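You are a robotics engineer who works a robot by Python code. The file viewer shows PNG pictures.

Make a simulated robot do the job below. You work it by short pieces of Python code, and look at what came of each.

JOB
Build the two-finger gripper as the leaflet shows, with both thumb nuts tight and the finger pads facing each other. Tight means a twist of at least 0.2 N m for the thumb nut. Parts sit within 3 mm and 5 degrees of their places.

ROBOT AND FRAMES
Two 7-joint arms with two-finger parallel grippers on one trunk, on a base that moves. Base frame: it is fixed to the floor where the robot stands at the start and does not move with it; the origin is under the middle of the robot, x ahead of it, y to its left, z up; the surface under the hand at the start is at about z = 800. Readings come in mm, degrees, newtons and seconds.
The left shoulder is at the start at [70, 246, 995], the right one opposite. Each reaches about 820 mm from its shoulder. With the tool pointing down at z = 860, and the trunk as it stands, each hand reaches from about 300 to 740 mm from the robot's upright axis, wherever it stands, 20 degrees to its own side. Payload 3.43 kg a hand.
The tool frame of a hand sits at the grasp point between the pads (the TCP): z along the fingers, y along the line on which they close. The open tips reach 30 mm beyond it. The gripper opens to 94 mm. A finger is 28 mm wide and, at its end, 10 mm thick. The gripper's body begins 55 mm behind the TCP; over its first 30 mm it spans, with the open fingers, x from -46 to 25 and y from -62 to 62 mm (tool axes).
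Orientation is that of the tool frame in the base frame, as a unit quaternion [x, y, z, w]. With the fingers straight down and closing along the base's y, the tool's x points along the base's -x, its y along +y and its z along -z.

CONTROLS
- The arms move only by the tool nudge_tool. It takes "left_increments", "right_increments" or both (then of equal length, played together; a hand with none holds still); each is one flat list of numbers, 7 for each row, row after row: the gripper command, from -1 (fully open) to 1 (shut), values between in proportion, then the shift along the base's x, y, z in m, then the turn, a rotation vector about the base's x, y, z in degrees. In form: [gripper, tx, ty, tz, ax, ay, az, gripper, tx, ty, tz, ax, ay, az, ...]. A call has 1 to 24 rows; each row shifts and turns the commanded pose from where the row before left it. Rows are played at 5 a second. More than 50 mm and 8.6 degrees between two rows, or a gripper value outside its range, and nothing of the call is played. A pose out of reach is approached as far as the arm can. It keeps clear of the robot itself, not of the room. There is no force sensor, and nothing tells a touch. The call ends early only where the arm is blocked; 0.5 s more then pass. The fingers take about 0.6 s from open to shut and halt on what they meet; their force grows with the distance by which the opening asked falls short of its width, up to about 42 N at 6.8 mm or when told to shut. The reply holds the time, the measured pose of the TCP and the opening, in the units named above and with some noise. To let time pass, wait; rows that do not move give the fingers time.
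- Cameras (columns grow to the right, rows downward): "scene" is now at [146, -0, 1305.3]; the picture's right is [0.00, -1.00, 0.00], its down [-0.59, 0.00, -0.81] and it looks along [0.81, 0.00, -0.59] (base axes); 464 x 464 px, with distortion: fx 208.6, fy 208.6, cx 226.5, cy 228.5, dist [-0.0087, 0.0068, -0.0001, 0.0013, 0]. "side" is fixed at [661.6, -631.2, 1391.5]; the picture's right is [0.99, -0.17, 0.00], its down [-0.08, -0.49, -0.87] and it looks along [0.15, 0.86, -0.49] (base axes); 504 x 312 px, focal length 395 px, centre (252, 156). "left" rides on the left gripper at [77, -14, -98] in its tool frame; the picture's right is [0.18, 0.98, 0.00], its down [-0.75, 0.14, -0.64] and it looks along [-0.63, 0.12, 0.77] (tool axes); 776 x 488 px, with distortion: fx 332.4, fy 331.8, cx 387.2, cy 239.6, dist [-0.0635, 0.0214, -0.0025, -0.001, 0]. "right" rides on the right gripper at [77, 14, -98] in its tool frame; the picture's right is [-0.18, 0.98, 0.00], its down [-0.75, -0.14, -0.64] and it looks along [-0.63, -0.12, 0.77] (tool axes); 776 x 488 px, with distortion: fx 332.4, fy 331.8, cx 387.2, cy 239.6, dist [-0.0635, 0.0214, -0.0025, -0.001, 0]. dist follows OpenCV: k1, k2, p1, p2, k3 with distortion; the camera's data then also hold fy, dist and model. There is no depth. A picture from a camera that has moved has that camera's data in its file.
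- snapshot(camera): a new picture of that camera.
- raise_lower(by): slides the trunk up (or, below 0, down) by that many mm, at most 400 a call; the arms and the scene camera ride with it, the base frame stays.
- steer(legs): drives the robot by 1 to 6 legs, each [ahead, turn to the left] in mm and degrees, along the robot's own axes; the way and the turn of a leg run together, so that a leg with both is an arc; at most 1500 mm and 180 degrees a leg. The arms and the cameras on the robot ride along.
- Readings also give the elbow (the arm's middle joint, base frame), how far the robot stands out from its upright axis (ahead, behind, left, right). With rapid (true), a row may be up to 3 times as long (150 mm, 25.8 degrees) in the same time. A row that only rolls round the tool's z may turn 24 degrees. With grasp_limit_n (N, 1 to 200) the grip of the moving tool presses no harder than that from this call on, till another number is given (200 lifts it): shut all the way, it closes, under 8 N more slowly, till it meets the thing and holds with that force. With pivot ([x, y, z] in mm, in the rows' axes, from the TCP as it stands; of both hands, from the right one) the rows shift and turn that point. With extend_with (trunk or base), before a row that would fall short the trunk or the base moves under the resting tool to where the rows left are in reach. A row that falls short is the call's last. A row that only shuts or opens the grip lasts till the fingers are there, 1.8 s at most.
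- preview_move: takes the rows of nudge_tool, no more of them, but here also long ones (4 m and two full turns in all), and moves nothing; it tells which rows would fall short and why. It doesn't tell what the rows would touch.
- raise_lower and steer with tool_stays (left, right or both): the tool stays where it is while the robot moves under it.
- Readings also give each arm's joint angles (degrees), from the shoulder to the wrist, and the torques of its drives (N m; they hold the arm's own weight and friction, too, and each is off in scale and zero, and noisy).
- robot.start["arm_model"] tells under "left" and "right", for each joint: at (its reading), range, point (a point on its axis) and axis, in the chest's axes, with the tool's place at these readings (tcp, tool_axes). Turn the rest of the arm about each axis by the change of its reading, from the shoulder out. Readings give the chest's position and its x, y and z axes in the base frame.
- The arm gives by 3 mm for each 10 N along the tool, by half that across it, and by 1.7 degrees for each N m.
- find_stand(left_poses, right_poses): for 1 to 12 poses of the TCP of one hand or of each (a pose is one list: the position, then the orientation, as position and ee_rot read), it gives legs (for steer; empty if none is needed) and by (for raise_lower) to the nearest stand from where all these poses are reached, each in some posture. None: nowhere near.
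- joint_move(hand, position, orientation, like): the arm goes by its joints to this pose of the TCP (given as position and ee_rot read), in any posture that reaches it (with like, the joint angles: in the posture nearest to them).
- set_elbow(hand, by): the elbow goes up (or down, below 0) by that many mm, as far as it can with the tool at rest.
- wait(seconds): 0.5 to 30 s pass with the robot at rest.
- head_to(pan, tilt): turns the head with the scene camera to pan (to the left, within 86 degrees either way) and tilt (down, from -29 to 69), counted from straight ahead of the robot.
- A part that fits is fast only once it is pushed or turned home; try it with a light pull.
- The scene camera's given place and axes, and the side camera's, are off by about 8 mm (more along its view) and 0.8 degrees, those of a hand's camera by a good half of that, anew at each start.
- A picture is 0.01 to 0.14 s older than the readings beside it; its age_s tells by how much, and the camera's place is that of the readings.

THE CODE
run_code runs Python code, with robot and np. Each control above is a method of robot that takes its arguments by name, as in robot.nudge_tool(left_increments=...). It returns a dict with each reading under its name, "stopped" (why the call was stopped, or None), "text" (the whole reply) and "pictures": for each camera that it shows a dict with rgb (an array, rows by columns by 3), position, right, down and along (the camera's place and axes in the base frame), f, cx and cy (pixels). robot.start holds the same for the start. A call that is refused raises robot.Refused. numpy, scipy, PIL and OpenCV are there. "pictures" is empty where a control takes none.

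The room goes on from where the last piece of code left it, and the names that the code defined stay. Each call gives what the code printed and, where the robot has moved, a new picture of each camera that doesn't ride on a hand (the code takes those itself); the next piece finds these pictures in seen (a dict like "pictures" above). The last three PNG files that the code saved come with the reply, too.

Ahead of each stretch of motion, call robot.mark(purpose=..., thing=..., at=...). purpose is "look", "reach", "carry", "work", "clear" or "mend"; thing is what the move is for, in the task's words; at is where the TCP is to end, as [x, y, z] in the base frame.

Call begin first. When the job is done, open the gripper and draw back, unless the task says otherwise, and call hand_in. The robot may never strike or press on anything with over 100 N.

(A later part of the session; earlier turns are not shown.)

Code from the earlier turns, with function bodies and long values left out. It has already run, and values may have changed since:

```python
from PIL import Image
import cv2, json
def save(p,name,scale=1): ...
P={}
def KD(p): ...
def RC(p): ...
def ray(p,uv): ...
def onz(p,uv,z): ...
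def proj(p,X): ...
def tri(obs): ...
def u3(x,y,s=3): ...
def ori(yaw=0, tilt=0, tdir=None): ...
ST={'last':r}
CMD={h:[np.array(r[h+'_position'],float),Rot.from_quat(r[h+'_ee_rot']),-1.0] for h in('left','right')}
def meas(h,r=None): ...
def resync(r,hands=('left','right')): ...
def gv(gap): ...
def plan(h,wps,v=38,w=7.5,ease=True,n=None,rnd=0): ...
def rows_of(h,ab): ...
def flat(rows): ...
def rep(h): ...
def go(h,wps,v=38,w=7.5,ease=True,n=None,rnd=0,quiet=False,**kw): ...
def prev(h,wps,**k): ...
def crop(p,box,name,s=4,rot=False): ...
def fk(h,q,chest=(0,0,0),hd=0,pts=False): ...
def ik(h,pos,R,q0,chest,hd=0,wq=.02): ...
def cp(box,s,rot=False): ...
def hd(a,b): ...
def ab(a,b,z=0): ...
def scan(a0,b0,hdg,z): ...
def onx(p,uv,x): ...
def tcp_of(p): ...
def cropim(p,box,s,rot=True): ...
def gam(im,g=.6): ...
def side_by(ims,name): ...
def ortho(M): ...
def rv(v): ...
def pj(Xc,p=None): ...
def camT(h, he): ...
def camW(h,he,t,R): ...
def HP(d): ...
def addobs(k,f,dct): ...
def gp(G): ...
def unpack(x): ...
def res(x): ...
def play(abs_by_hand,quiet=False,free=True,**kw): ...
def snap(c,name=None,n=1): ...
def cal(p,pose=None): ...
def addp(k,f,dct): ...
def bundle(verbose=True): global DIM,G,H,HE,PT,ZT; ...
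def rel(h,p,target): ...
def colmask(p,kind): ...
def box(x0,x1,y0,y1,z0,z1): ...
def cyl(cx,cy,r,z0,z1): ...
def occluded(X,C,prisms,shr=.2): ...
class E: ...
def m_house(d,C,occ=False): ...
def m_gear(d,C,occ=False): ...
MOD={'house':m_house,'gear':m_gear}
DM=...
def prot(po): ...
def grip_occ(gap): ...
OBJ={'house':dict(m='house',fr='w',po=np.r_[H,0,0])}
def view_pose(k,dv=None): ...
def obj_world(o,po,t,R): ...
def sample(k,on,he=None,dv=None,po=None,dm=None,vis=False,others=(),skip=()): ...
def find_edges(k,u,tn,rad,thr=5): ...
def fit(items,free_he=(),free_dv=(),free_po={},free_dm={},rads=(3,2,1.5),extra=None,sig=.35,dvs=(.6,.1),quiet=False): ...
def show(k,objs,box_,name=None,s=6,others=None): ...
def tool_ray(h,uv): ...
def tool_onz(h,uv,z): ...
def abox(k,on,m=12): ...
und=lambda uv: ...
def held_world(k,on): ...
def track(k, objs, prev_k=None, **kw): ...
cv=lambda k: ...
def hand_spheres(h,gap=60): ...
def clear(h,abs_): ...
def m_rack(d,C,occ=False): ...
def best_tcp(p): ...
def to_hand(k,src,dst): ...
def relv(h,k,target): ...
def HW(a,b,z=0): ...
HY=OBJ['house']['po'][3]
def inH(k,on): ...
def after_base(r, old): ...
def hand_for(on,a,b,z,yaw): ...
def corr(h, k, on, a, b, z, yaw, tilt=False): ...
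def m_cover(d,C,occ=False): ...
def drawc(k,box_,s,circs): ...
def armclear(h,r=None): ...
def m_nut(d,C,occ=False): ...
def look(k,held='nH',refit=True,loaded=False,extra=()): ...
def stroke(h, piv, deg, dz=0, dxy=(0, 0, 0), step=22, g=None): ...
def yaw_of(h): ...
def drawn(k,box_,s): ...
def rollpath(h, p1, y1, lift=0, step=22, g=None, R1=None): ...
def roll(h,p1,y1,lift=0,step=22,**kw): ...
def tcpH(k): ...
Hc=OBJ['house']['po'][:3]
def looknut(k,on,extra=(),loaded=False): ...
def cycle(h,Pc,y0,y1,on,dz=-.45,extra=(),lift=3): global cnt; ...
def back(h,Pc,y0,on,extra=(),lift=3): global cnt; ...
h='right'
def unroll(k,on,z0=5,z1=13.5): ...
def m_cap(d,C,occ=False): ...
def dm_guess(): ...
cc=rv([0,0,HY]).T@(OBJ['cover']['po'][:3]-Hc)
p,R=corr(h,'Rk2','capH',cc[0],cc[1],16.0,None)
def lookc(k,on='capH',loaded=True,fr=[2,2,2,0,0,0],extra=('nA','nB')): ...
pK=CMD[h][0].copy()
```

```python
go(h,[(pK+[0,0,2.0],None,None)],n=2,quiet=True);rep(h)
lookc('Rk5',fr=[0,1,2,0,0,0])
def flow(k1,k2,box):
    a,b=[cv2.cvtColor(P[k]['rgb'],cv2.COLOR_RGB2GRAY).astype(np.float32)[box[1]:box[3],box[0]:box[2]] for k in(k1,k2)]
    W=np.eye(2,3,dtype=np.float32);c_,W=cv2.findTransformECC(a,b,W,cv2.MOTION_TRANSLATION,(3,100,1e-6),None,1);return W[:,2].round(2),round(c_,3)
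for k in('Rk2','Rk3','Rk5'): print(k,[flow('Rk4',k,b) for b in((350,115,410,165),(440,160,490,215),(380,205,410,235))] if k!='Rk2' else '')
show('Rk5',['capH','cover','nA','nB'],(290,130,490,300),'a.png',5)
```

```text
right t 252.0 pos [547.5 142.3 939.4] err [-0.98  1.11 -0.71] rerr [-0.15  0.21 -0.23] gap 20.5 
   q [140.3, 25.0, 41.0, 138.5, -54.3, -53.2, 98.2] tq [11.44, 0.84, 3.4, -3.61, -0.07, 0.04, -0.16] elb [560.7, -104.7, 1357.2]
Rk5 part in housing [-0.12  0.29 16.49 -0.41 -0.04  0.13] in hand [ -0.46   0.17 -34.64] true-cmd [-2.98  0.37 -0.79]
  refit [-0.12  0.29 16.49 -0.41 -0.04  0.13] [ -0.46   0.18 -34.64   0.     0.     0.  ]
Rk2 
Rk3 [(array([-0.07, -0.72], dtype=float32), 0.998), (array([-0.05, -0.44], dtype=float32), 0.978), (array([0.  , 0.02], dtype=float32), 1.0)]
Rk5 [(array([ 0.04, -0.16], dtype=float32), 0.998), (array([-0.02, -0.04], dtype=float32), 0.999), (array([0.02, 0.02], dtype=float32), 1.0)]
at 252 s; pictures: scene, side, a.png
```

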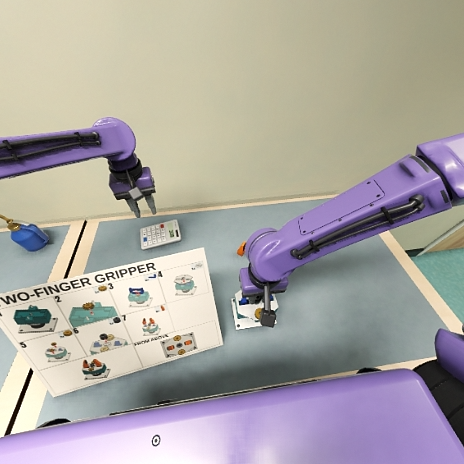

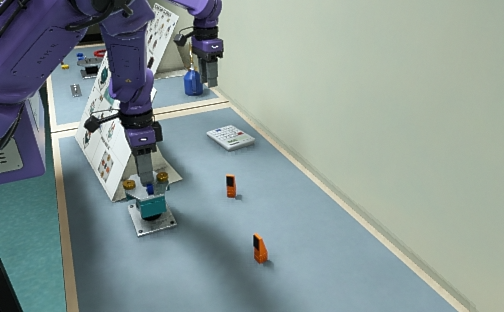

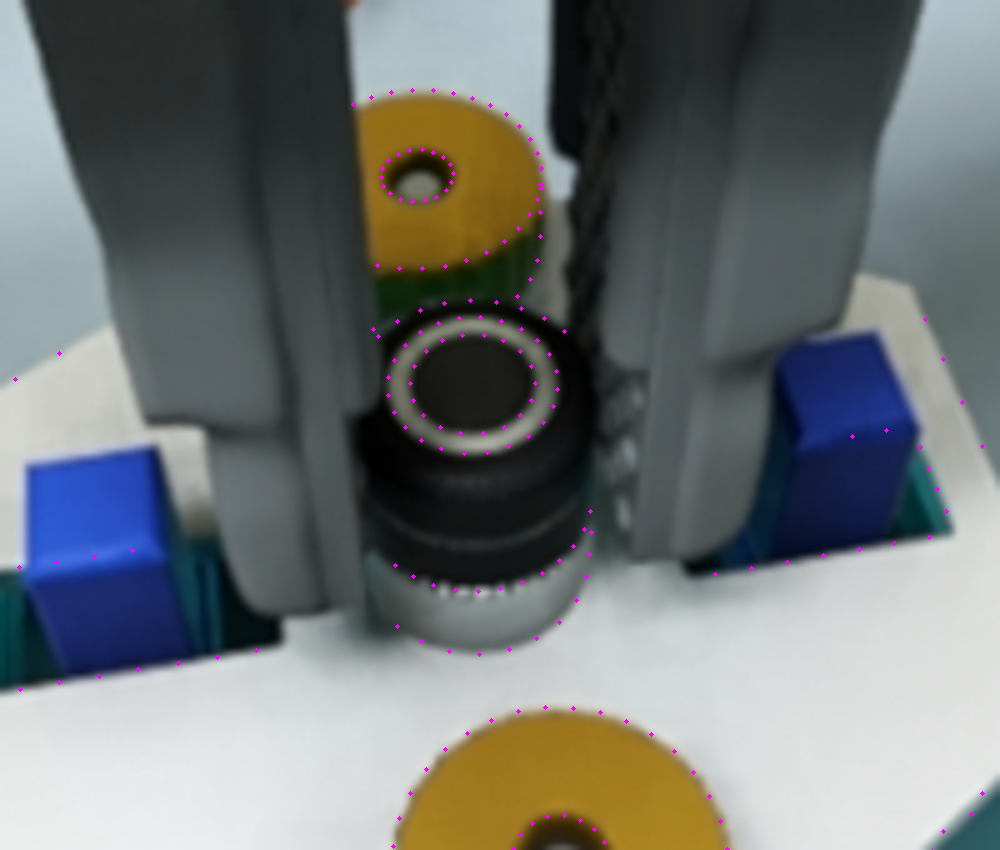

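```python
FC={'f1':np.array([742,198,828.]),'f2':np.array([774,-37,828.])}
res_={}
for fn,c0 in FC.items():
    L=[]
    for k,p in P.items():
        if p.get('cam') in('left','right') and 'rd' in p:
            try: c=cv(k)
            except Exception as e: continue
            d=c0-c['position']
            if d@np.array(c['along'])<30: continue
            uu=proj(c,c0[None])[0]
            if not(10<uu[0]<766 and 10<uu[1]<478) or abs(d@np.array(c['right'])/(d@np.array(c['along'])))>1.4: continue
            dist=np.linalg.norm(d);r_=int(332*45/dist*1.2)
            m=colmask(p,'orange')[max(0,int(uu[1])-r_):int(uu[1])+r_,max(0,int(uu[0])-r_):int(uu[0])+r_]
            L.append((int(m.sum()),k,round(dist),uu.round(),round(np.degrees(np.arctan2(-d[1],-d[0]))),r_))
    L.sort(key=lambda x:-x[0]);res_[fn]=L
    for l in L[:22]: print(fn,l)
```

```text
f1 (3736, 'Rh13', 285, array([ 35., 136.]), -145, 62)
f1 (3732, 'Rh12', 286, array([ 35., 137.]), -145, 62)
f1 (3495, 'Rh11', 291, array([ 46., 126.]), -146, 61)
f1 (3303, 'Rh10', 297, array([ 55., 123.]), -146, 60)
f1 (2475, 'Rg1', 283, array([696., 282.]), -122, 63)
f1 (2382, 'Rh18', 298, array([102., 198.]), -143, 60)
f1 (2378, 'Rh17', 299, array([101., 197.]), -143, 59)
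f1 (2089, 'Rh16', 308, array([113., 188.]), -143, 58)
f1 (1975, 'Rh15', 312, array([118., 185.]), -143, 57)
f1 (1809, 'Rh14', 319, array([128., 179.]), -143, 56)
f1 (1504, 'RBm42', 302, array([554., 265.]), 180, 59)
f1 (1494, 'Rs18', 303, array([560., 253.]), 179, 59)
f1 (1412, 'RBm36', 306, array([535., 276.]), -178, 58)
f1 (1383, 'Ls16', 359, array([170., 278.]), -150, 49)
f1 (1382, 'Ls12', 359, array([171., 276.]), -150, 49)
f1 (1379, 'Ls11', 360, array([170., 277.]), -150, 49)
f1 (1377, 'Ls10', 359, array([170., 277.]), -150, 49)
f1 (1375, 'Ls15', 359, array([170., 277.]), -150, 49)
f1 (1373, 'Lh9', 360, array([171., 277.]), -150, 49)
f1 (1372, 'Ls14', 360, array([171., 277.]), -150, 49)
f1 (1371, 'Ls13', 360, array([171., 277.]), -150, 49)
f1 (1368, 'Ls17', 360, array([169., 277.]), -150, 49)
f2 (5571, 'Rc1', 210, array([753.,  62.]), -60, 85)
f2 (5339, 'Rg5', 106, array([369., 144.]), -133, 168)
f2 (5334, 'Rg6', 106, array([370., 143.]), -133, 168)
f2 (2810, 'Rg4', 137, array([369., 111.]), -138, 131)
f2 (2428, 'RB30', 356, array([ 39., 203.]), 152, 50)
f2 (2244, 'Rg3', 190, array([316., 346.]), 170, 94)
f2 (2028, 'Lt1', 400, array([ 35., 251.]), 161, 44)
f2 (1795, 'RC15', 369, array([109., 270.]), 150, 48)
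f2 (1311, 'RB0', 383, array([179., 314.]), 147, 46)
f2 (1173, 'RCm7', 388, array([208., 330.]), 146, 46)
f2 (1130, 'Rh7', 385, array([228., 332.]), 156, 46)
f2 (1087, 'Rh8', 380, array([224., 339.]), 156, 47)
f2 (1084, 'Rh6', 388, array([230., 327.]), 156, 46)
f2 (1079, 'Rk3', 409, array([203., 329.]), 152, 43)
f2 (1075, 'Rk4', 409, array([203., 328.]), 152, 43)
f2 (1071, 'Rk5', 409, array([203., 329.]), 152, 43)
f2 (1064, 'Rh9', 379, array([225., 342.]), 156, 47)
f2 (1054, 'Rh1', 412, array([205., 324.]), 152, 43)
f2 (1036, 'Rk2', 412, array([205., 323.]), 152, 43)
f2 (1032, 'Lt2', 421, array([159., 324.]), 157, 42)
f2 (989, 'Rk1', 417, array([208., 318.]), 152, 42)
f2 (739, 'Rh2', 407, array([238., 357.]), 150, 44)
at 252 s; pictures: none, as the robot has not moved
```

```python
def fcrop(k,fn,sz=480,mul=1.0):
    c=cv(k);c0=FC[fn];uu=proj(c,c0[None])[0];d=c0-c['position'];r_=int(332*38/(d@np.array(c['along']))*mul)
    b=(int(uu[0])-r_,int(uu[1])-r_,int(uu[0])+r_,int(uu[1])+r_)
    return Image.fromarray(P[k]['rgb']).crop(b).resize((sz,sz),Image.BICUBIC).rotate(180)
side_by([fcrop(k,'f1') for k in('Rh13','Rg1','RBm42')],'a.png')
side_by([fcrop(k,'f2') for k in('Rc1','Rg3','RB30')],'b.png')
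side_by([fcrop(k,'f2',700,.9) for k in('Rg4','Rg5')],'c.png')
```

```text
at 252 s; pictures: a.png, b.png, c.png
```

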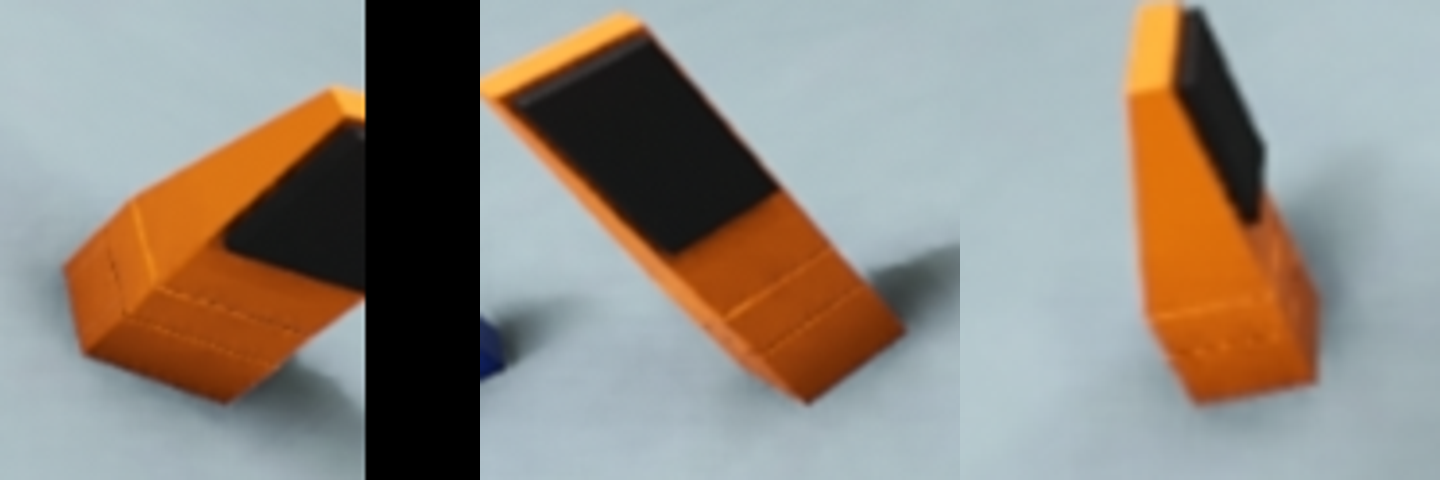

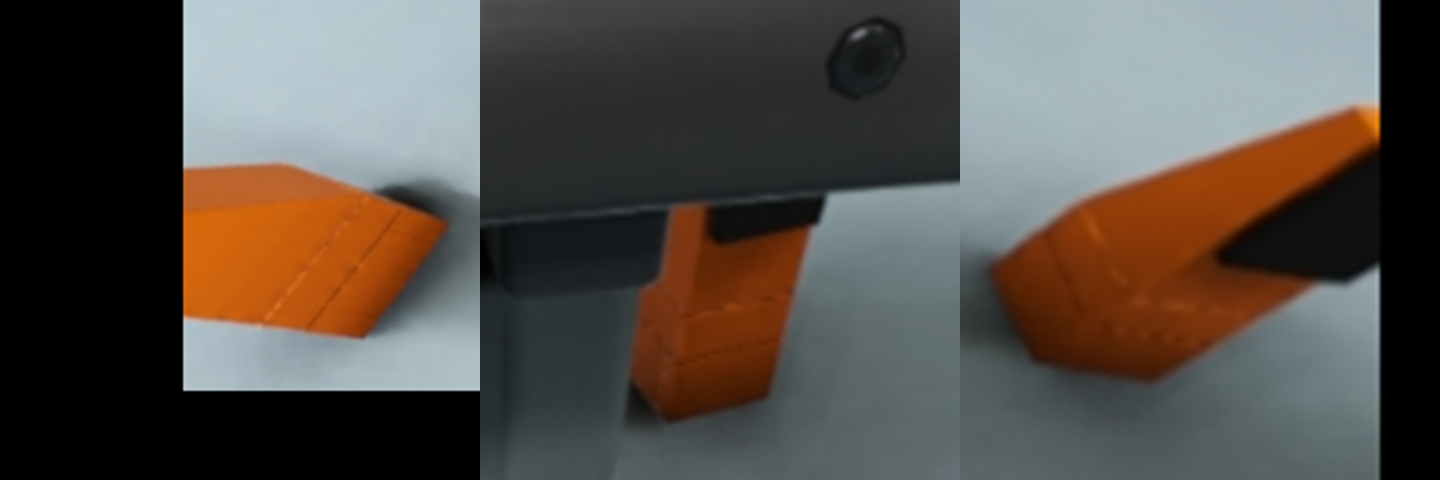

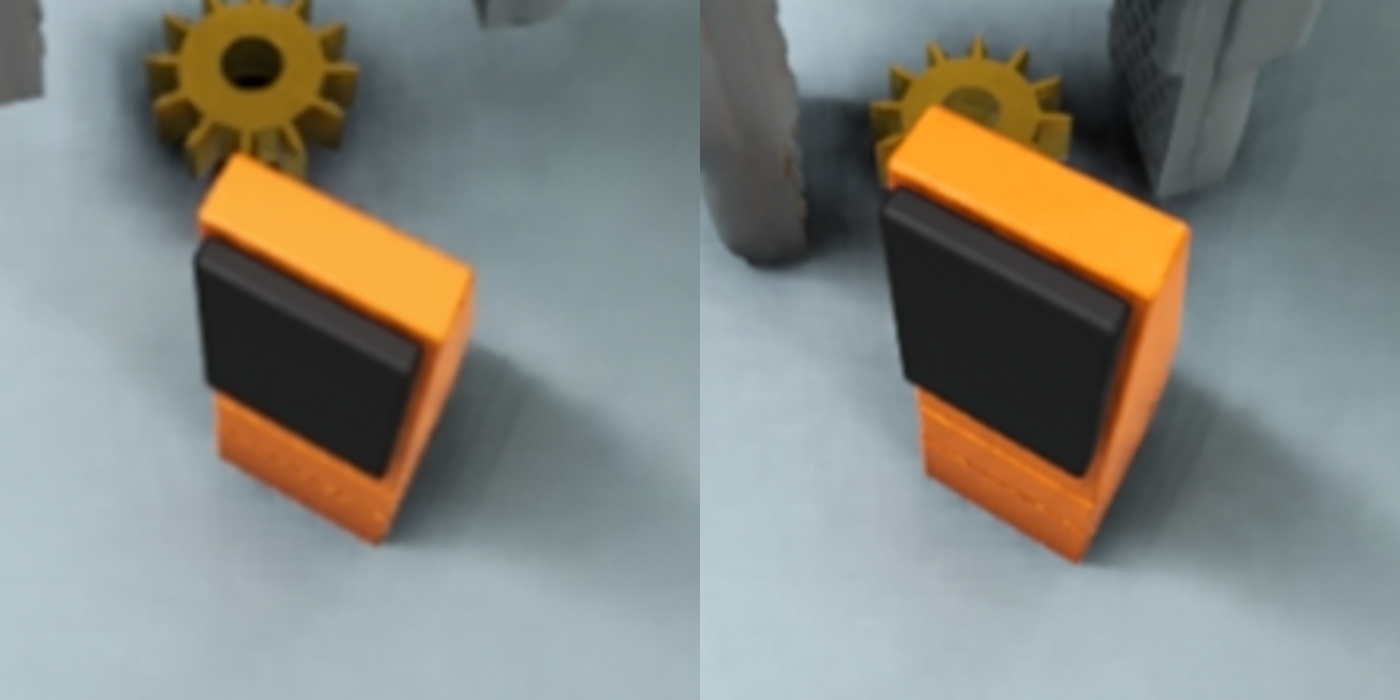

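```python
def m_fin(d,C,occ=False):
    bx_,by,hb,hh,xb,xf,ty,pt,py,p0,p1=[d[k] for k in 'bx by hb h xb xf ty pt py p0 p1'.split()]
    fr=lambda z:bx_+(xf-bx_)*(z-hb)/(hh-hb);bk=lambda z:-bx_+(xb+bx_)*(z-hb)/(hh-hb);wy=lambda z:by+(ty-by)*(z-hb)/(hh-hb)
    if occ:
        o=[box(-bx_,bx_,-by,by,0,hb)];zs=np.linspace(hb,hh,13)
        for a,b in zip(zs,zs[1:]): o.append(box(bk(b),min(fr(a),fr(b)),-min(wy(a),wy(b)),min(wy(a),wy(b)),a-1,b))
        o.append(box(fr(p0)-1,fr(p0)+pt,-py,py,p0,p1));return o
    e=E(C)
    q=[(bx_,by),(-bx_,by),(-bx_,-by),(bx_,-by)];tq=[(xf,ty),(xb,ty),(xb,-ty),(xf,-ty)]
    for i in range(4):
        a,b=q[i],q[(i+1)%4];e.seg((*a,0),(*b,0),8,.12,'bot');e.seg((*a,0),(*a,hb),6,.12,'vert');e.seg((*a,hb),(*tq[i],hh),12,.08,'slope')
        e.seg((*tq[i],hh),(*tq[(i+1)%4],hh),6 if i%2 else 3,.2,'top')
    e.seg((-bx_,by,hb),(-bx_,-by,hb),5,.2,'knee')
    x0,x1=fr(p0)+pt,fr(p1)+pt
    e.seg((x0,-py,p0),(x0,py,p0),6,.15,'pad')
    for s in(1,-1): e.seg((x0,s*py,p0),(x1,s*py,p1),7,.12,'pad');e.seg((x0-pt,s*py,p0),(x1-pt,s*py,p1),7,.12,'pad')
    e.seg((x1-pt,-py,p1),(x1-pt,py,p1),6,.15,'pad')
    return e
MOD['fin']=m_fin;DM['fin']=dict(bx=10,by=10,hb=20,h=57,xb=4,xf=10,ty=10,pt=2,py=9,p0=30,p1=56)
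OBJ['f1']=dict(m='fin',fr='w',po=np.array([742.4,197.6,800.1,-111,0,0]));OBJ['f2']=dict(m='fin',fr='w',po=np.array([774.3,-37,800.1,-154,0,0]))
def fshow(k,fn,sz=500,mul=1.1,c0=None):
    c=cv(k);Ro,to=held_world(k,fn);c0=to+[0,0,28];uu=proj(c,c0[None])[0];d=c0-c['position'];r_=int(332*38/(d@np.array(c['along']))*mul)
    b=(int(uu[0])-r_,int(uu[1])-r_,int(uu[0])+r_,int(uu[1])+r_);s=max(1,round(sz/(2*r_)))
    return show(k,[fn],b,None,s).resize((sz,sz))
side_by([fshow(k,'f1') for k in('Rh13','Rg1','RBm42')],'a.png')
side_by([fshow(k,'f2') for k in('Rc1','Rg4','Rg5')],'b.png')
```

```text
at 252 s; pictures: a.png, b.png
```

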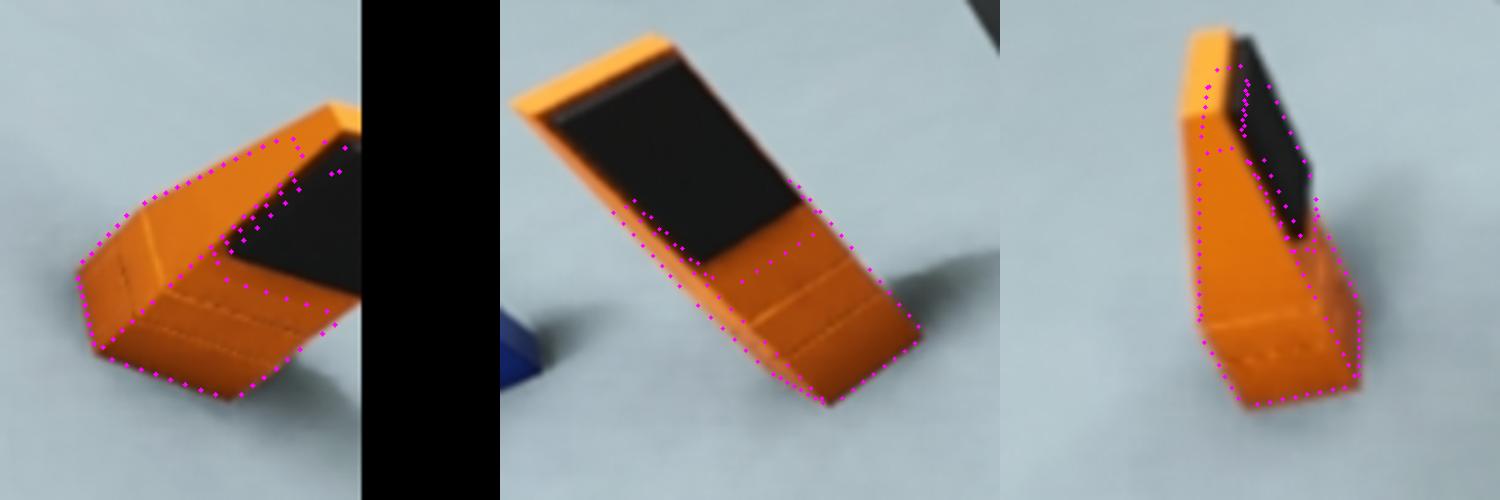

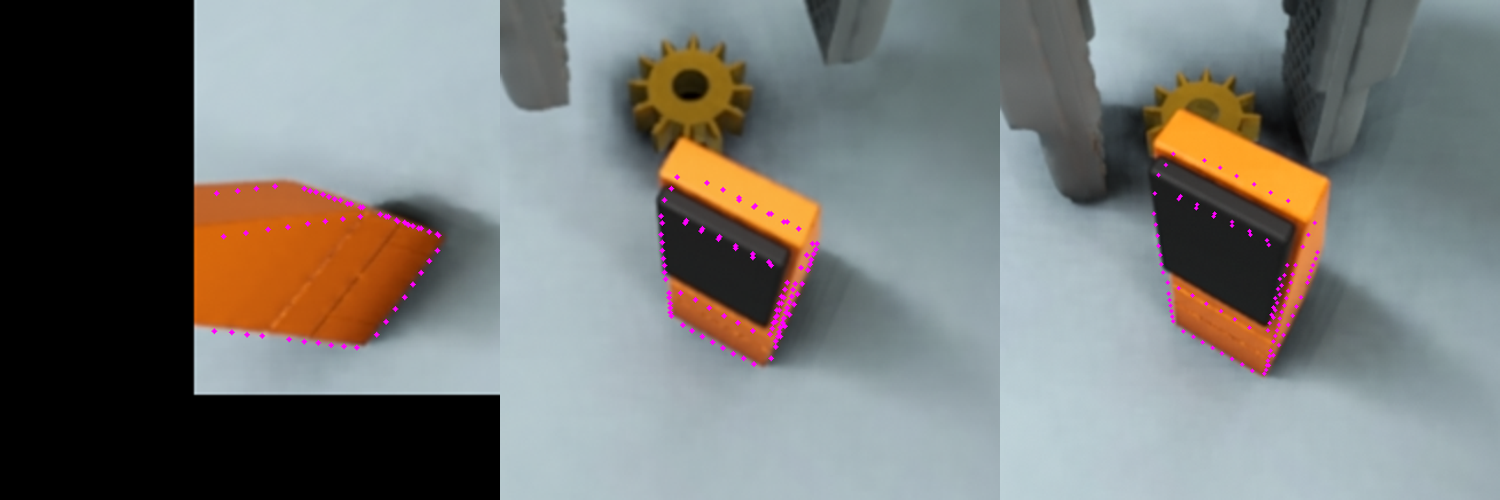

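```python
DM['fin'].update(h=64,hb=21,xb=3,xf=9.5,p0=36,p1=62.5,pt=2.5,py=9,bx=9.8,by=9.8,ty=9.8)
its=[(k,'f1') for k in('Rh13','Rh18','RBm42','RBm36','Rh16','Ls16')]+[(k,'f2') for k in('Rc1','Rg4','Rg5','RB30','RB0','RC15')]
fit(its,free_dv=['Rc1','Rg4','Rg5'],free_po={'f1':[3,3,0,5,0,0],'f2':[3,3,0,5,0,0]},free_dm={'fin':list(DM['fin'])},rads=(5,3,2,1.3),dvs=(.8,.1))
side_by([fshow(k,'f1') for k in('Rh13','Rh18','RBm42')],'a.png')
side_by([fshow(k,'f2') for k in('Rc1','RB0','Rg5')],'b.png')
```

```text
Rh13 f1 82 med|e| 0.34 dv [-0.61 -0.02  0.48  0.19  0.03 -0.13]
Rh18 f1 112 med|e| 0.75 dv None
RBm42 f1 106 med|e| 0.68 dv [-0.85 -0.36 -0.2   0.04  0.04 -0.27]
RBm36 f1 108 med|e| 0.27 dv [-0.56 -0.75 -0.54 -0.06 -0.02  0.01]
Rh16 f1 112 med|e| 0.61 dv [-0.5   0.06 -0.35 -0.01  0.19 -0.09]
Ls16 f1 37 med|e| 0.4 dv [-0.08 -0.08 -0.17  0.14 -0.02 -0.16]
Rc1 f2 52 med|e| 0.15 dv [-2.34  0.65  0.1   0.12 -0.06 -0.09]
Rg4 f2 87 med|e| 0.16 dv [-1.39 -0.23 -1.54  0.18 -0.07  0.09]
Rg5 f2 91 med|e| 0.15 dv [-1.04  0.71 -1.69  0.16  0.07  0.06]
RB30 f2 78 med|e| 0.17 dv [-0.99 -0.31 -0.95 -0.07 -0.15  0.04]
RB0 f2 108 med|e| 0.26 dv [-0.14 -0.93 -0.41  0.03 -0.12  0.01]
RC15 f2 107 med|e| 0.17 dv [ 0.32 -0.72 -0.97  0.09 -0.13 -0.01]
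f1 [ 741.87  196.83  800.1  -112.19    0.      0.  ]
f2 [ 773.25  -37.03  800.1  -154.99    0.      0.  ]
fin {'bx': 9.91, 'by': 9.79, 'hb': 21.01, 'h': 64.82, 'xb': 4.06, 'xf': 10.07, 'ty': 9.61, 'pt': 1.15, 'py': 9.77, 'p0': 34.23, 'p1': 64.79}
at 252 s; pictures: a.png, b.png
```

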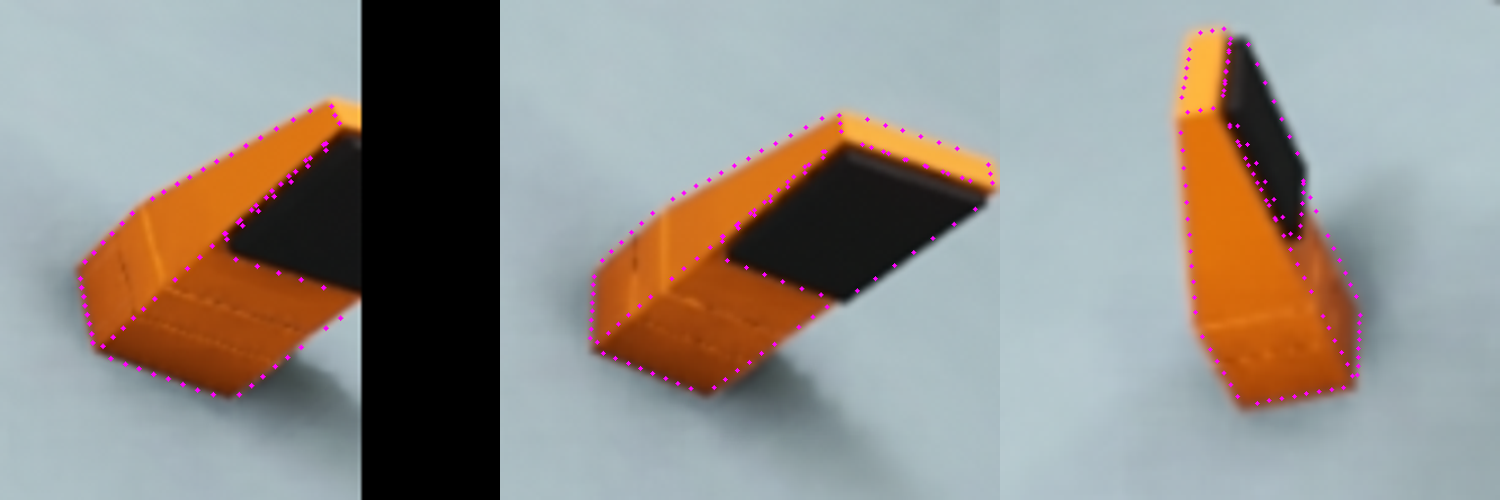

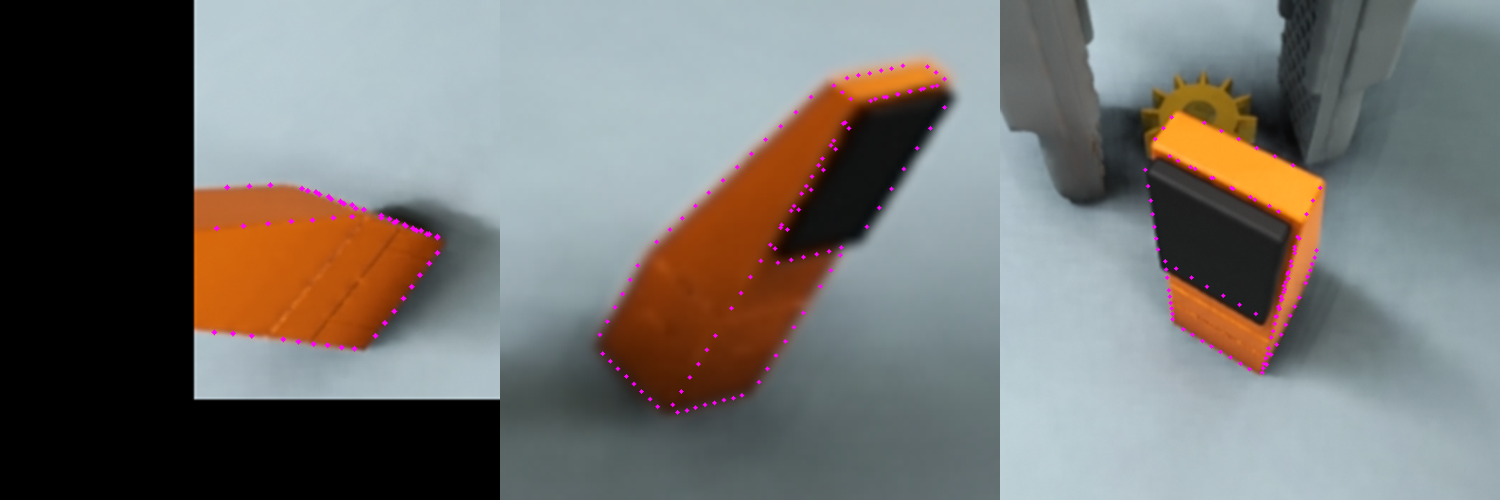

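```python
DM['fin'].update(pt=2.5,py=8.6,p0=35.8,p1=63.5,ty=9.3)
fit(its,free_dv=['Rc1','Rg4','Rg5'],free_po={'f1':[3,3,0,5,0,0],'f2':[3,3,0,5,0,0]},free_dm={'fin':list(DM['fin'])},rads=(1.5,1.2),dvs=(.8,.1),quiet=True)
print({k:round(v,2) for k,v in DM['fin'].items()},OBJ['f1']['po'],OBJ['f2']['po'])
OBJ['cap']['po']=np.r_[HW(cc[0],cc[1],16.3),0,0,0]
def postH(on):
    po=OBJ[on]['po'];return np.r_[rv([0,0,HY]).T@(po[:3]-Hc),po[3]-HY]
print(postH('r1'),postH('r2'))
sk=('top','bot','vert','teeth','root')
itr=[(k,on,('cover','nA','nB')+(('capH',) if k.startswith('Rk') else ()),sk) for k in('RB30','RB0','RBm36','RC15','Rk1','Rk2','Rk4') for on in('r1','r2')]
fit(itr,free_po={'r1':[2,2,0,1,0,0],'r2':[2,2,0,1,0,0]},rads=(3,2,1.3))
print(postH('r1'),postH('r2'))
side_by([show(k,['r1','r2'],(230,150,530,330),None,3,others=['cover','capH']) for k in('Rk2',)],'a.png')
F1=OBJ['f1']['po'];F2=OBJ['f2']['po']
g1=F1[:3]+[0,0,39];g2=F2[:3]+[0,0,39]
pl=HW(0,33.5,23.2+8+39);pr=HW(0,-33.7,23.2+8+39)
seq=[(pK+[0,0,35],None,gv(30)),(g1+[0,0,70],ori(F1[3]+180),gv(44)),(g1,None,None),(g1+[0,0,120],None,None),(pl,ori(HY+90),None),(pl-[0,0,25],None,None)]
prev(h,seq);print(clear(h,plan(h,seq)))
seq2=seq+[(pl+[0,0,45],None,None),(g2+[0,0,70],ori(F2[3]+360),None),(g2,None,None),(g2+[0,0,120],None,None),(pr,ori(HY+90),None),(pr-[0,0,25],None,None)]
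prev(h,seq2);print(clear(h,plan(h,seq2)))
```

```text
{'bx': 9.88, 'by': 9.79, 'hb': 20.68, 'h': 64.49, 'xb': 3.7, 'xf': 9.72, 'ty': 9.29, 'pt': 2.7, 'py': 8.83, 'p0': 35.65, 'p1': 64.38} [ 741.89  196.94  800.1  -111.72    0.      0.  ] [ 773.31  -36.99  800.1  -154.81    0.      0.  ]
[  0.64 -33.66  -9.19  90.32] [ -0.91  33.48  -9.3  -89.83]
RB30 r1 31 med|e| 0.37 dv [-0.99 -0.31 -0.95 -0.07 -0.15  0.04]
RB30 r2 33 med|e| 0.52 dv [-0.99 -0.31 -0.95 -0.07 -0.15  0.04]
RB0 r1 33 med|e| 0.59 dv [-0.14 -0.93 -0.41  0.03 -0.12  0.01]
RB0 r2 34 med|e| 0.46 dv [-0.14 -0.93 -0.41  0.03 -0.12  0.01]
RBm36 r1 31 med|e| 0.6 dv [-0.56 -0.75 -0.54 -0.06 -0.02  0.01]
RBm36 r2 28 med|e| 0.5 dv [-0.56 -0.75 -0.54 -0.06 -0.02  0.01]
RC15 r1 34 med|e| 0.29 dv [ 0.32 -0.72 -0.97  0.09 -0.13 -0.01]
RC15 r2 34 med|e| 0.44 dv [ 0.32 -0.72 -0.97  0.09 -0.13 -0.01]
Rk1 r1 20 med|e| 0.74 dv [-1.34  0.1   0.44  0.19 -0.03 -0.09]
Rk1 r2 30 med|e| 0.39 dv [-1.34  0.1   0.44  0.19 -0.03 -0.09]
Rk2 r1 16 med|e| 0.74 dv [-1.53  0.14  0.67  0.13 -0.02 -0.05]
Rk2 r2 27 med|e| 0.5 dv [-1.53  0.14  0.67  0.13 -0.02 -0.05]
Rk4 r1 18 med|e| 0.87 dv [-0.75  0.04 -0.3   0.07 -0.07 -0.13]
Rk4 r2 23 med|e| 0.29 dv [-0.75  0.04 -0.3   0.07 -0.07 -0.13]
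r1 [554.93 109.18 879.   106.84   0.     0.  ]
r2 [535.2  173.47 878.89 -74.91   0.     0.  ]
[  0.49 -33.59  -9.19  90.74] [ -0.63  33.65  -9.3  -91.01]
every row is in reach
[ 53  49  43  46  56  70  89 111 116 105 113 117 108  87  65  54  37  32  40  34]
every row is in reach
[ 53  49  43  46  56  70  89 111 116 105 113 117 108  87  65  53  37  32  39  41  54  64  74  88 106 125 142 161 180 200 221 242 264 286 296 293 294 297 294
 284 268 252 236 222 208 194 181 168 152 136 122 109  97  94]
at 252 s; pictures: scene, side, a.png
```

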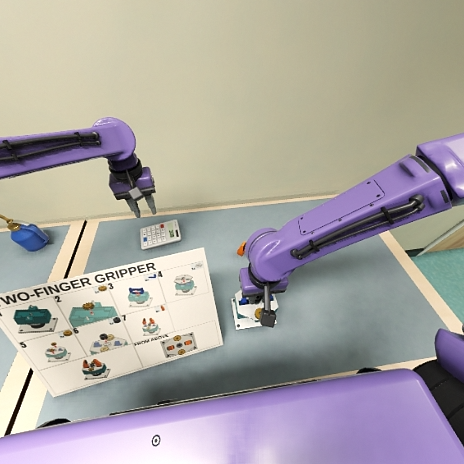

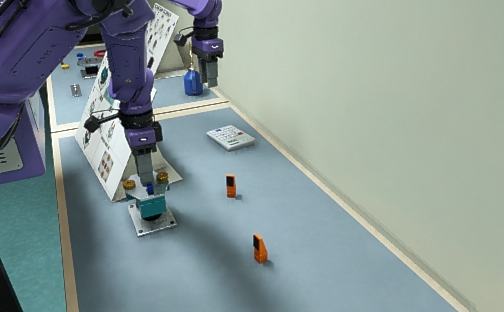

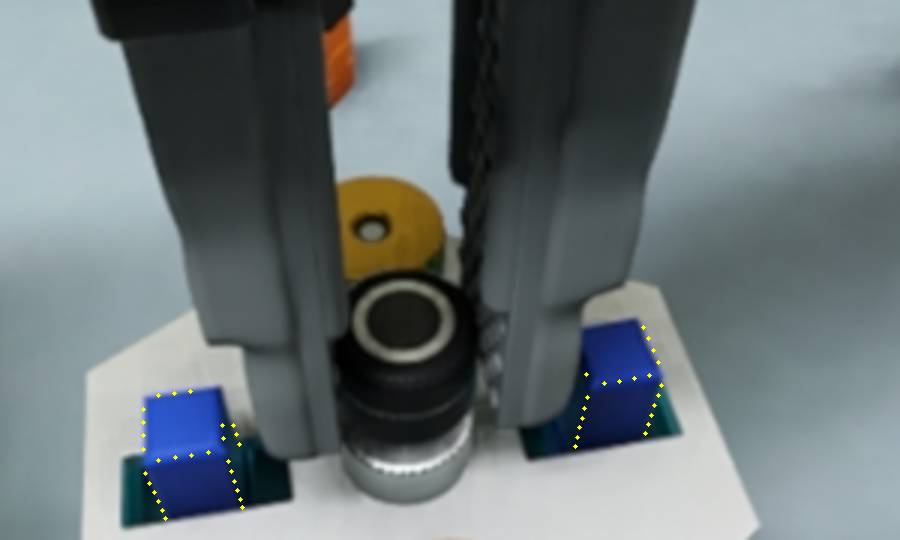

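```python
robot.mark(purpose='clear',thing='black cap',at=list(map(float,pK+[0,0,30])))
go(h,[(pK+[0,0,.4],None,gv(28))],n=1,quiet=True);print(ST['last']['right_finger_gap'])
hv=g1+[1.8,-.3,66]
robot.mark(purpose='reach',thing='first orange finger',at=list(map(float,g1)))
wps=[(pK+[0,0,30],None,gv(28)),(np.array([670,172,958.]),ori(50),gv(40)),(hv+[-15,-5,16],ori(66),gv(44)),(hv,ori(F1[3]+180),gv(44))]
print(clear(h,plan(h,wps,v=30,rnd=.7)))
go(h,wps,v=30,rnd=.7,quiet=True);rep(h)
snap(h,'Rf1',5)
fit([('Rf1','f1')],free_po={'f1':[3,3,0,3,0,0]},rads=(5,3,1.5))
fshow('Rf1','f1',900,1.2).save('a.png')
```

```text
27.6
[ 51  50  46  46  52  63  75  92 111 120]
right t 255.3 pos [742.  197.  905.5] err [-1.69  0.36  0.4 ] rerr [-0.29  0.22 -0.29] gap 43.9 
   q [110.3, 24.9, 53.3, 93.6, -50.4, -74.1, 26.3] tq [17.17, 0.5, 5.67, -2.75, -0.01, 0.07, -0.16] elb [631.7, -81.5, 1239.7]
Rf1 f1 108 med|e| 0.31 dv None
f1 [ 742.94  195.9   800.1  -112.92    0.      0.  ]
at 255 s; pictures: scene, side, a.png
```

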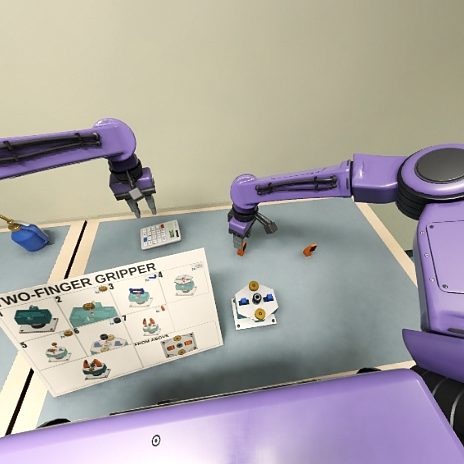

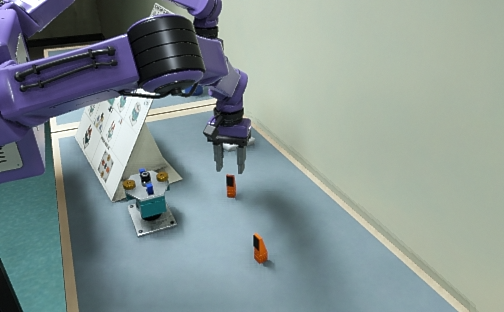

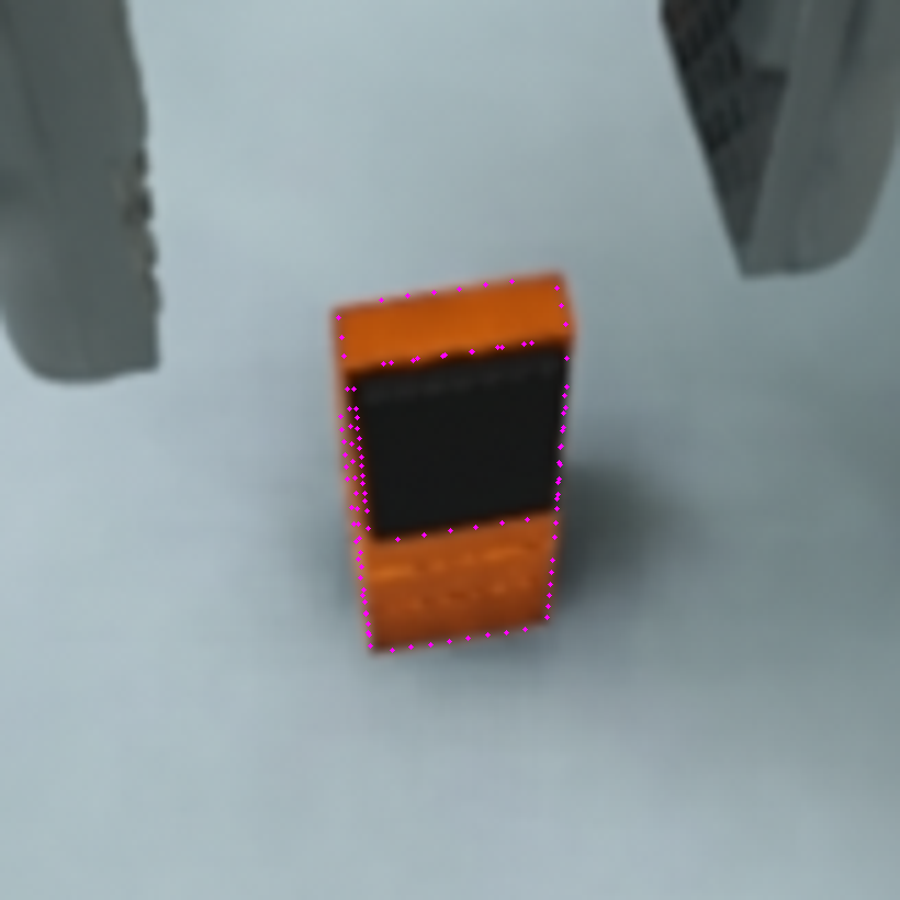

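```python
def m_fin2(d,C,occ=False):
    d=dict(d,ty=d['by'],xf=d['bx'])
    if occ: return m_fin(d,C,True)
    bx_,by,hb,hh,xb,pt,py,p0,p1=[d[k] for k in 'bx by hb h xb pt py p0 p1'.split()]
    e=E(C);q=[(bx_,by),(-bx_,by),(-bx_,-by),(bx_,-by)];tq=[(bx_,by),(xb,by),(xb,-by),(bx_,-by)]
    for i in range(4):
        a,b=q[i],q[(i+1)%4];e.seg((*a,0),(*b,0),8,.12,'bot');e.seg((*a,0),(*a,hb),6,.12,'vert')
        if i in(1,2): e.seg((*a,hb),(*tq[i],hh),12,.08,'slope')
        else: e.seg((*a,hb),(*a,p0-2),4,.1,'front');e.seg((*a,p0),(*a,hh),7,.1,'frontup')
        if i!=3: e.seg((*tq[i],hh),(*tq[(i+1)%4],hh),7 if i%2 else 3,.2,'top')
    e.seg((-bx_,by,hb),(-bx_,-by,hb),5,.2,'knee')
    e.seg((bx_+pt,-py,p0),(bx_+pt,py,p0),6,.15,'pad')
    return e
MOD['fin']=m_fin2;DM['fin'].update(by=9.9,bx=9.9,h=64.6,xb=3.8,pt=2.6)
fd=['bx','by','hb','h','xb','p0']
its2=[('Rf1','f1',(),('frontup',))]+[(k,o,(),('frontup',)) for k,o in its if k!='Ls16']
fit(its2,free_dv=['Rc1','Rg4','Rg5','Rf1'],free_po={'f1':[3,3,0,5,0,0],'f2':[3,3,0,5,0,0]},free_dm={'fin':fd},rads=(2,1.3),dvs=(1.0,.1))
fit([('Rf1','f1',(),('frontup',))],free_po={'f1':[3,3,0,3,0,0]},rads=(2,1.3))
fshow('Rf1','f1',900,1.0).save('a.png')
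```

```text
Rf1 f1 61 med|e| 0.12 dv [-0.7   1.26 -0.88  0.03  0.06  0.03]
Rh13 f1 60 med|e| 0.27 dv [-0.61 -0.02  0.48  0.19  0.03 -0.13]
Rh18 f1 73 med|e| 0.79 dv None
RBm42 f1 72 med|e| 0.68 dv [-0.85 -0.36 -0.2   0.04  0.04 -0.27]
RBm36 f1 68 med|e| 0.21 dv [-0.56 -0.75 -0.54 -0.06 -0.02  0.01]
Rh16 f1 73 med|e| 0.75 dv [-0.5   0.06 -0.35 -0.01  0.19 -0.09]
Rc1 f2 53 med|e| 0.14 dv [-2.74  1.63 -0.77  0.08 -0.07 -0.05]
Rg4 f2 53 med|e| 0.13 dv [-0.95  0.4  -3.17  0.01  0.03  0.03]
Rg5 f2 58 med|e| 0.18 dv [-1.01  1.08 -2.08 -0.01  0.06  0.07]
RB30 f2 55 med|e| 0.13 dv [-0.99 -0.31 -0.95 -0.07 -0.15  0.04]
RB0 f2 68 med|e| 0.2 dv [-0.14 -0.93 -0.41  0.03 -0.12  0.01]
RC15 f2 68 med|e| 0.2 dv [ 0.32 -0.72 -0.97  0.09 -0.13 -0.01]
f1 [ 741.93  196.93  800.1  -111.72    0.      0.  ]
f2 [ 773.21  -36.89  800.1  -154.63    0.      0.  ]
fin {'bx': 9.87, 'by': 9.76, 'hb': 20.83, 'h': 64.9, 'xb': 4.1, 'xf': 9.72, 'ty': 9.29, 'pt': 2.6, 'py': 8.83, 'p0': 35.55, 'p1': 64.38}
Rf1 f1 61 med|e| 0.14 dv [-0.7   1.26 -0.88  0.03  0.06  0.03]
f1 [ 741.98  196.91  800.1  -112.24    0.      0.  ]
at 255 s; pictures: a.png
```

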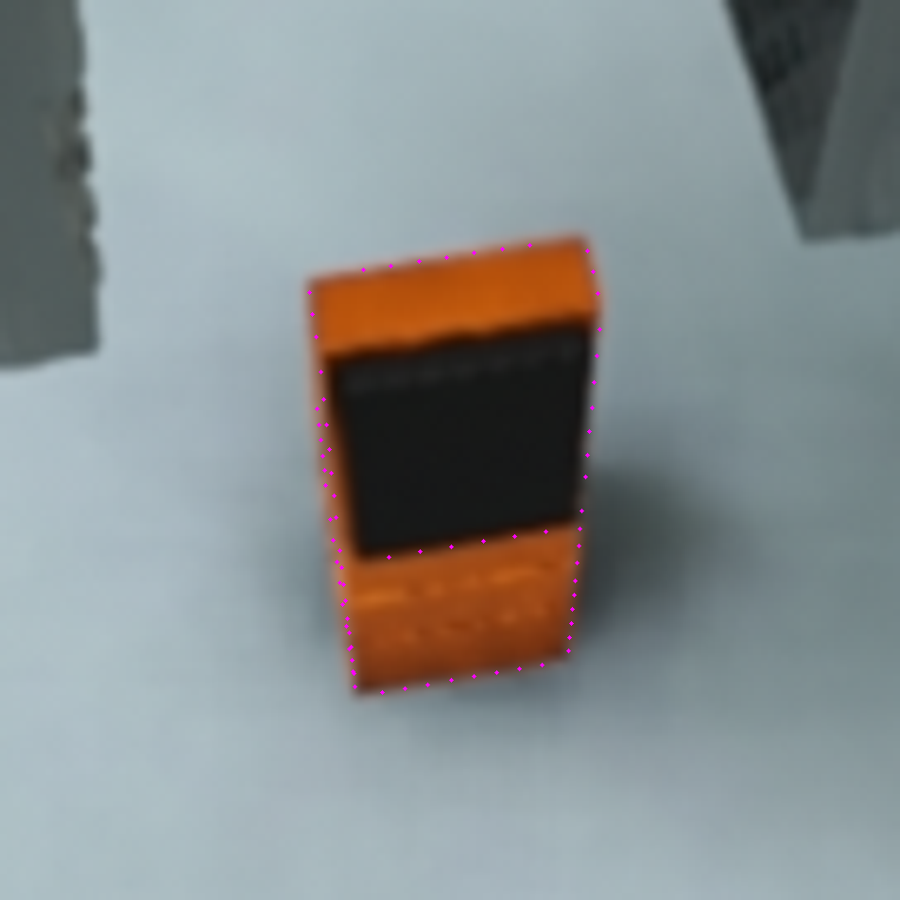

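```python
F1=OBJ['f1']['po']
g1=relv(h,'Rf1',F1[:3]+[0,0,40.0]);yw=F1[3]+180+.3
robot.mark(purpose='reach',thing='first orange finger',at=list(map(float,g1)))
go(h,[(g1,ori(yw),None)],v=14,quiet=True);rep(h)
snap(h,'Rf2',5)
fit([('Rf2','f1',(),('frontup',))],free_dv=['Rf2'],rads=(5,3,1.5),dvs=(1.5,.15))
print(to_hand('Rf2','f1','fH'))
fshow('Rf2','f1',900,1.2).save('a.png')
```

```text
right t 257.1 pos [741.4 197.  842.2] err [-2.5   1.4   1.45] rerr [-0.29  0.22 -0.23] gap 43.9 
   q [102.9, 22.6, 50.8, 90.1, -57.4, -67.0, 25.0] tq [16.68, 0.76, 5.69, -2.85, 0.16, -0.01, -0.21] elb [638.0, -64.8, 1209.7]
Rf2 f1 73 med|e| 0.25 dv [-0.28 -0.45 -1.63 -0.03 -0.05  0.07]
[  1.3   -0.8  -39.93 179.8   -0.08   0.37]
at 257 s; pictures: scene, side, a.png
```

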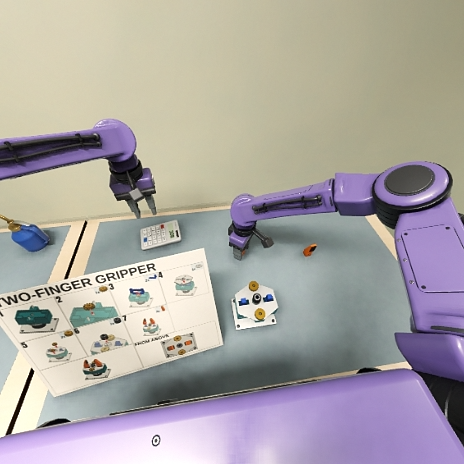

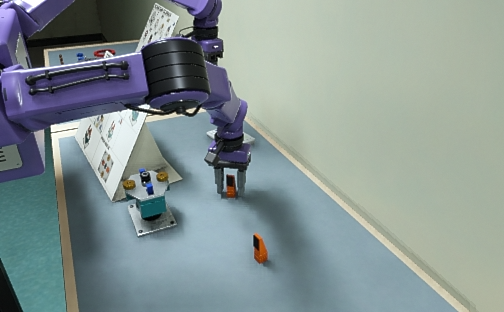

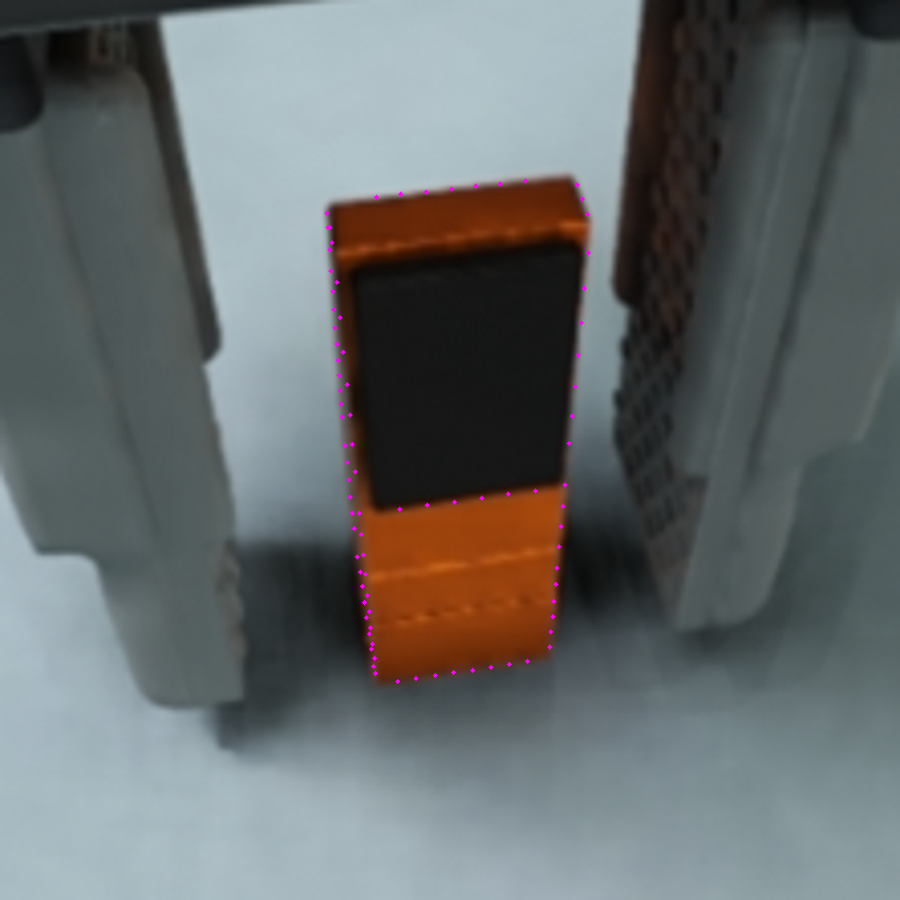

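```python
go(h,[(None,None,1)],n=1,quiet=True);rep(h)
snap(h,'Rf3',5);P['Rf3']['dv']=P['Rf2']['dv'].copy()
OBJ['fH']['po'][1]=0.15
def fitH(k,fr=[2,2,.3,2,1,1],rads=(3,2,1.3),quiet=False): fit([(k,'fH',(),('frontup',))],free_po={'fH':fr},rads=rads,quiet=quiet)
fitH('Rf3')
fshow('Rf3','fH',900,1.2).save('a.png')
```

```text
right t 257.7 pos [741.8 197.4 842.1] err [-2.1   1.8   1.35] rerr [-0.29  0.22 -0.23] gap 21.2 
   q [102.9, 22.5, 50.9, 89.9, -57.3, -67.0, 24.9] tq [16.78, 0.28, 5.73, -2.75, 0.14, -0.05, -0.17] elb [638.0, -64.8, 1209.7]
Rf3 fH 28 med|e| 0.08 dv [-0.28 -0.45 -1.63 -0.03 -0.05  0.07]
fH [  1.02  -0.1  -40.07 179.32   0.57  -0.37]
at 258 s; pictures: scene, side, a.png
```

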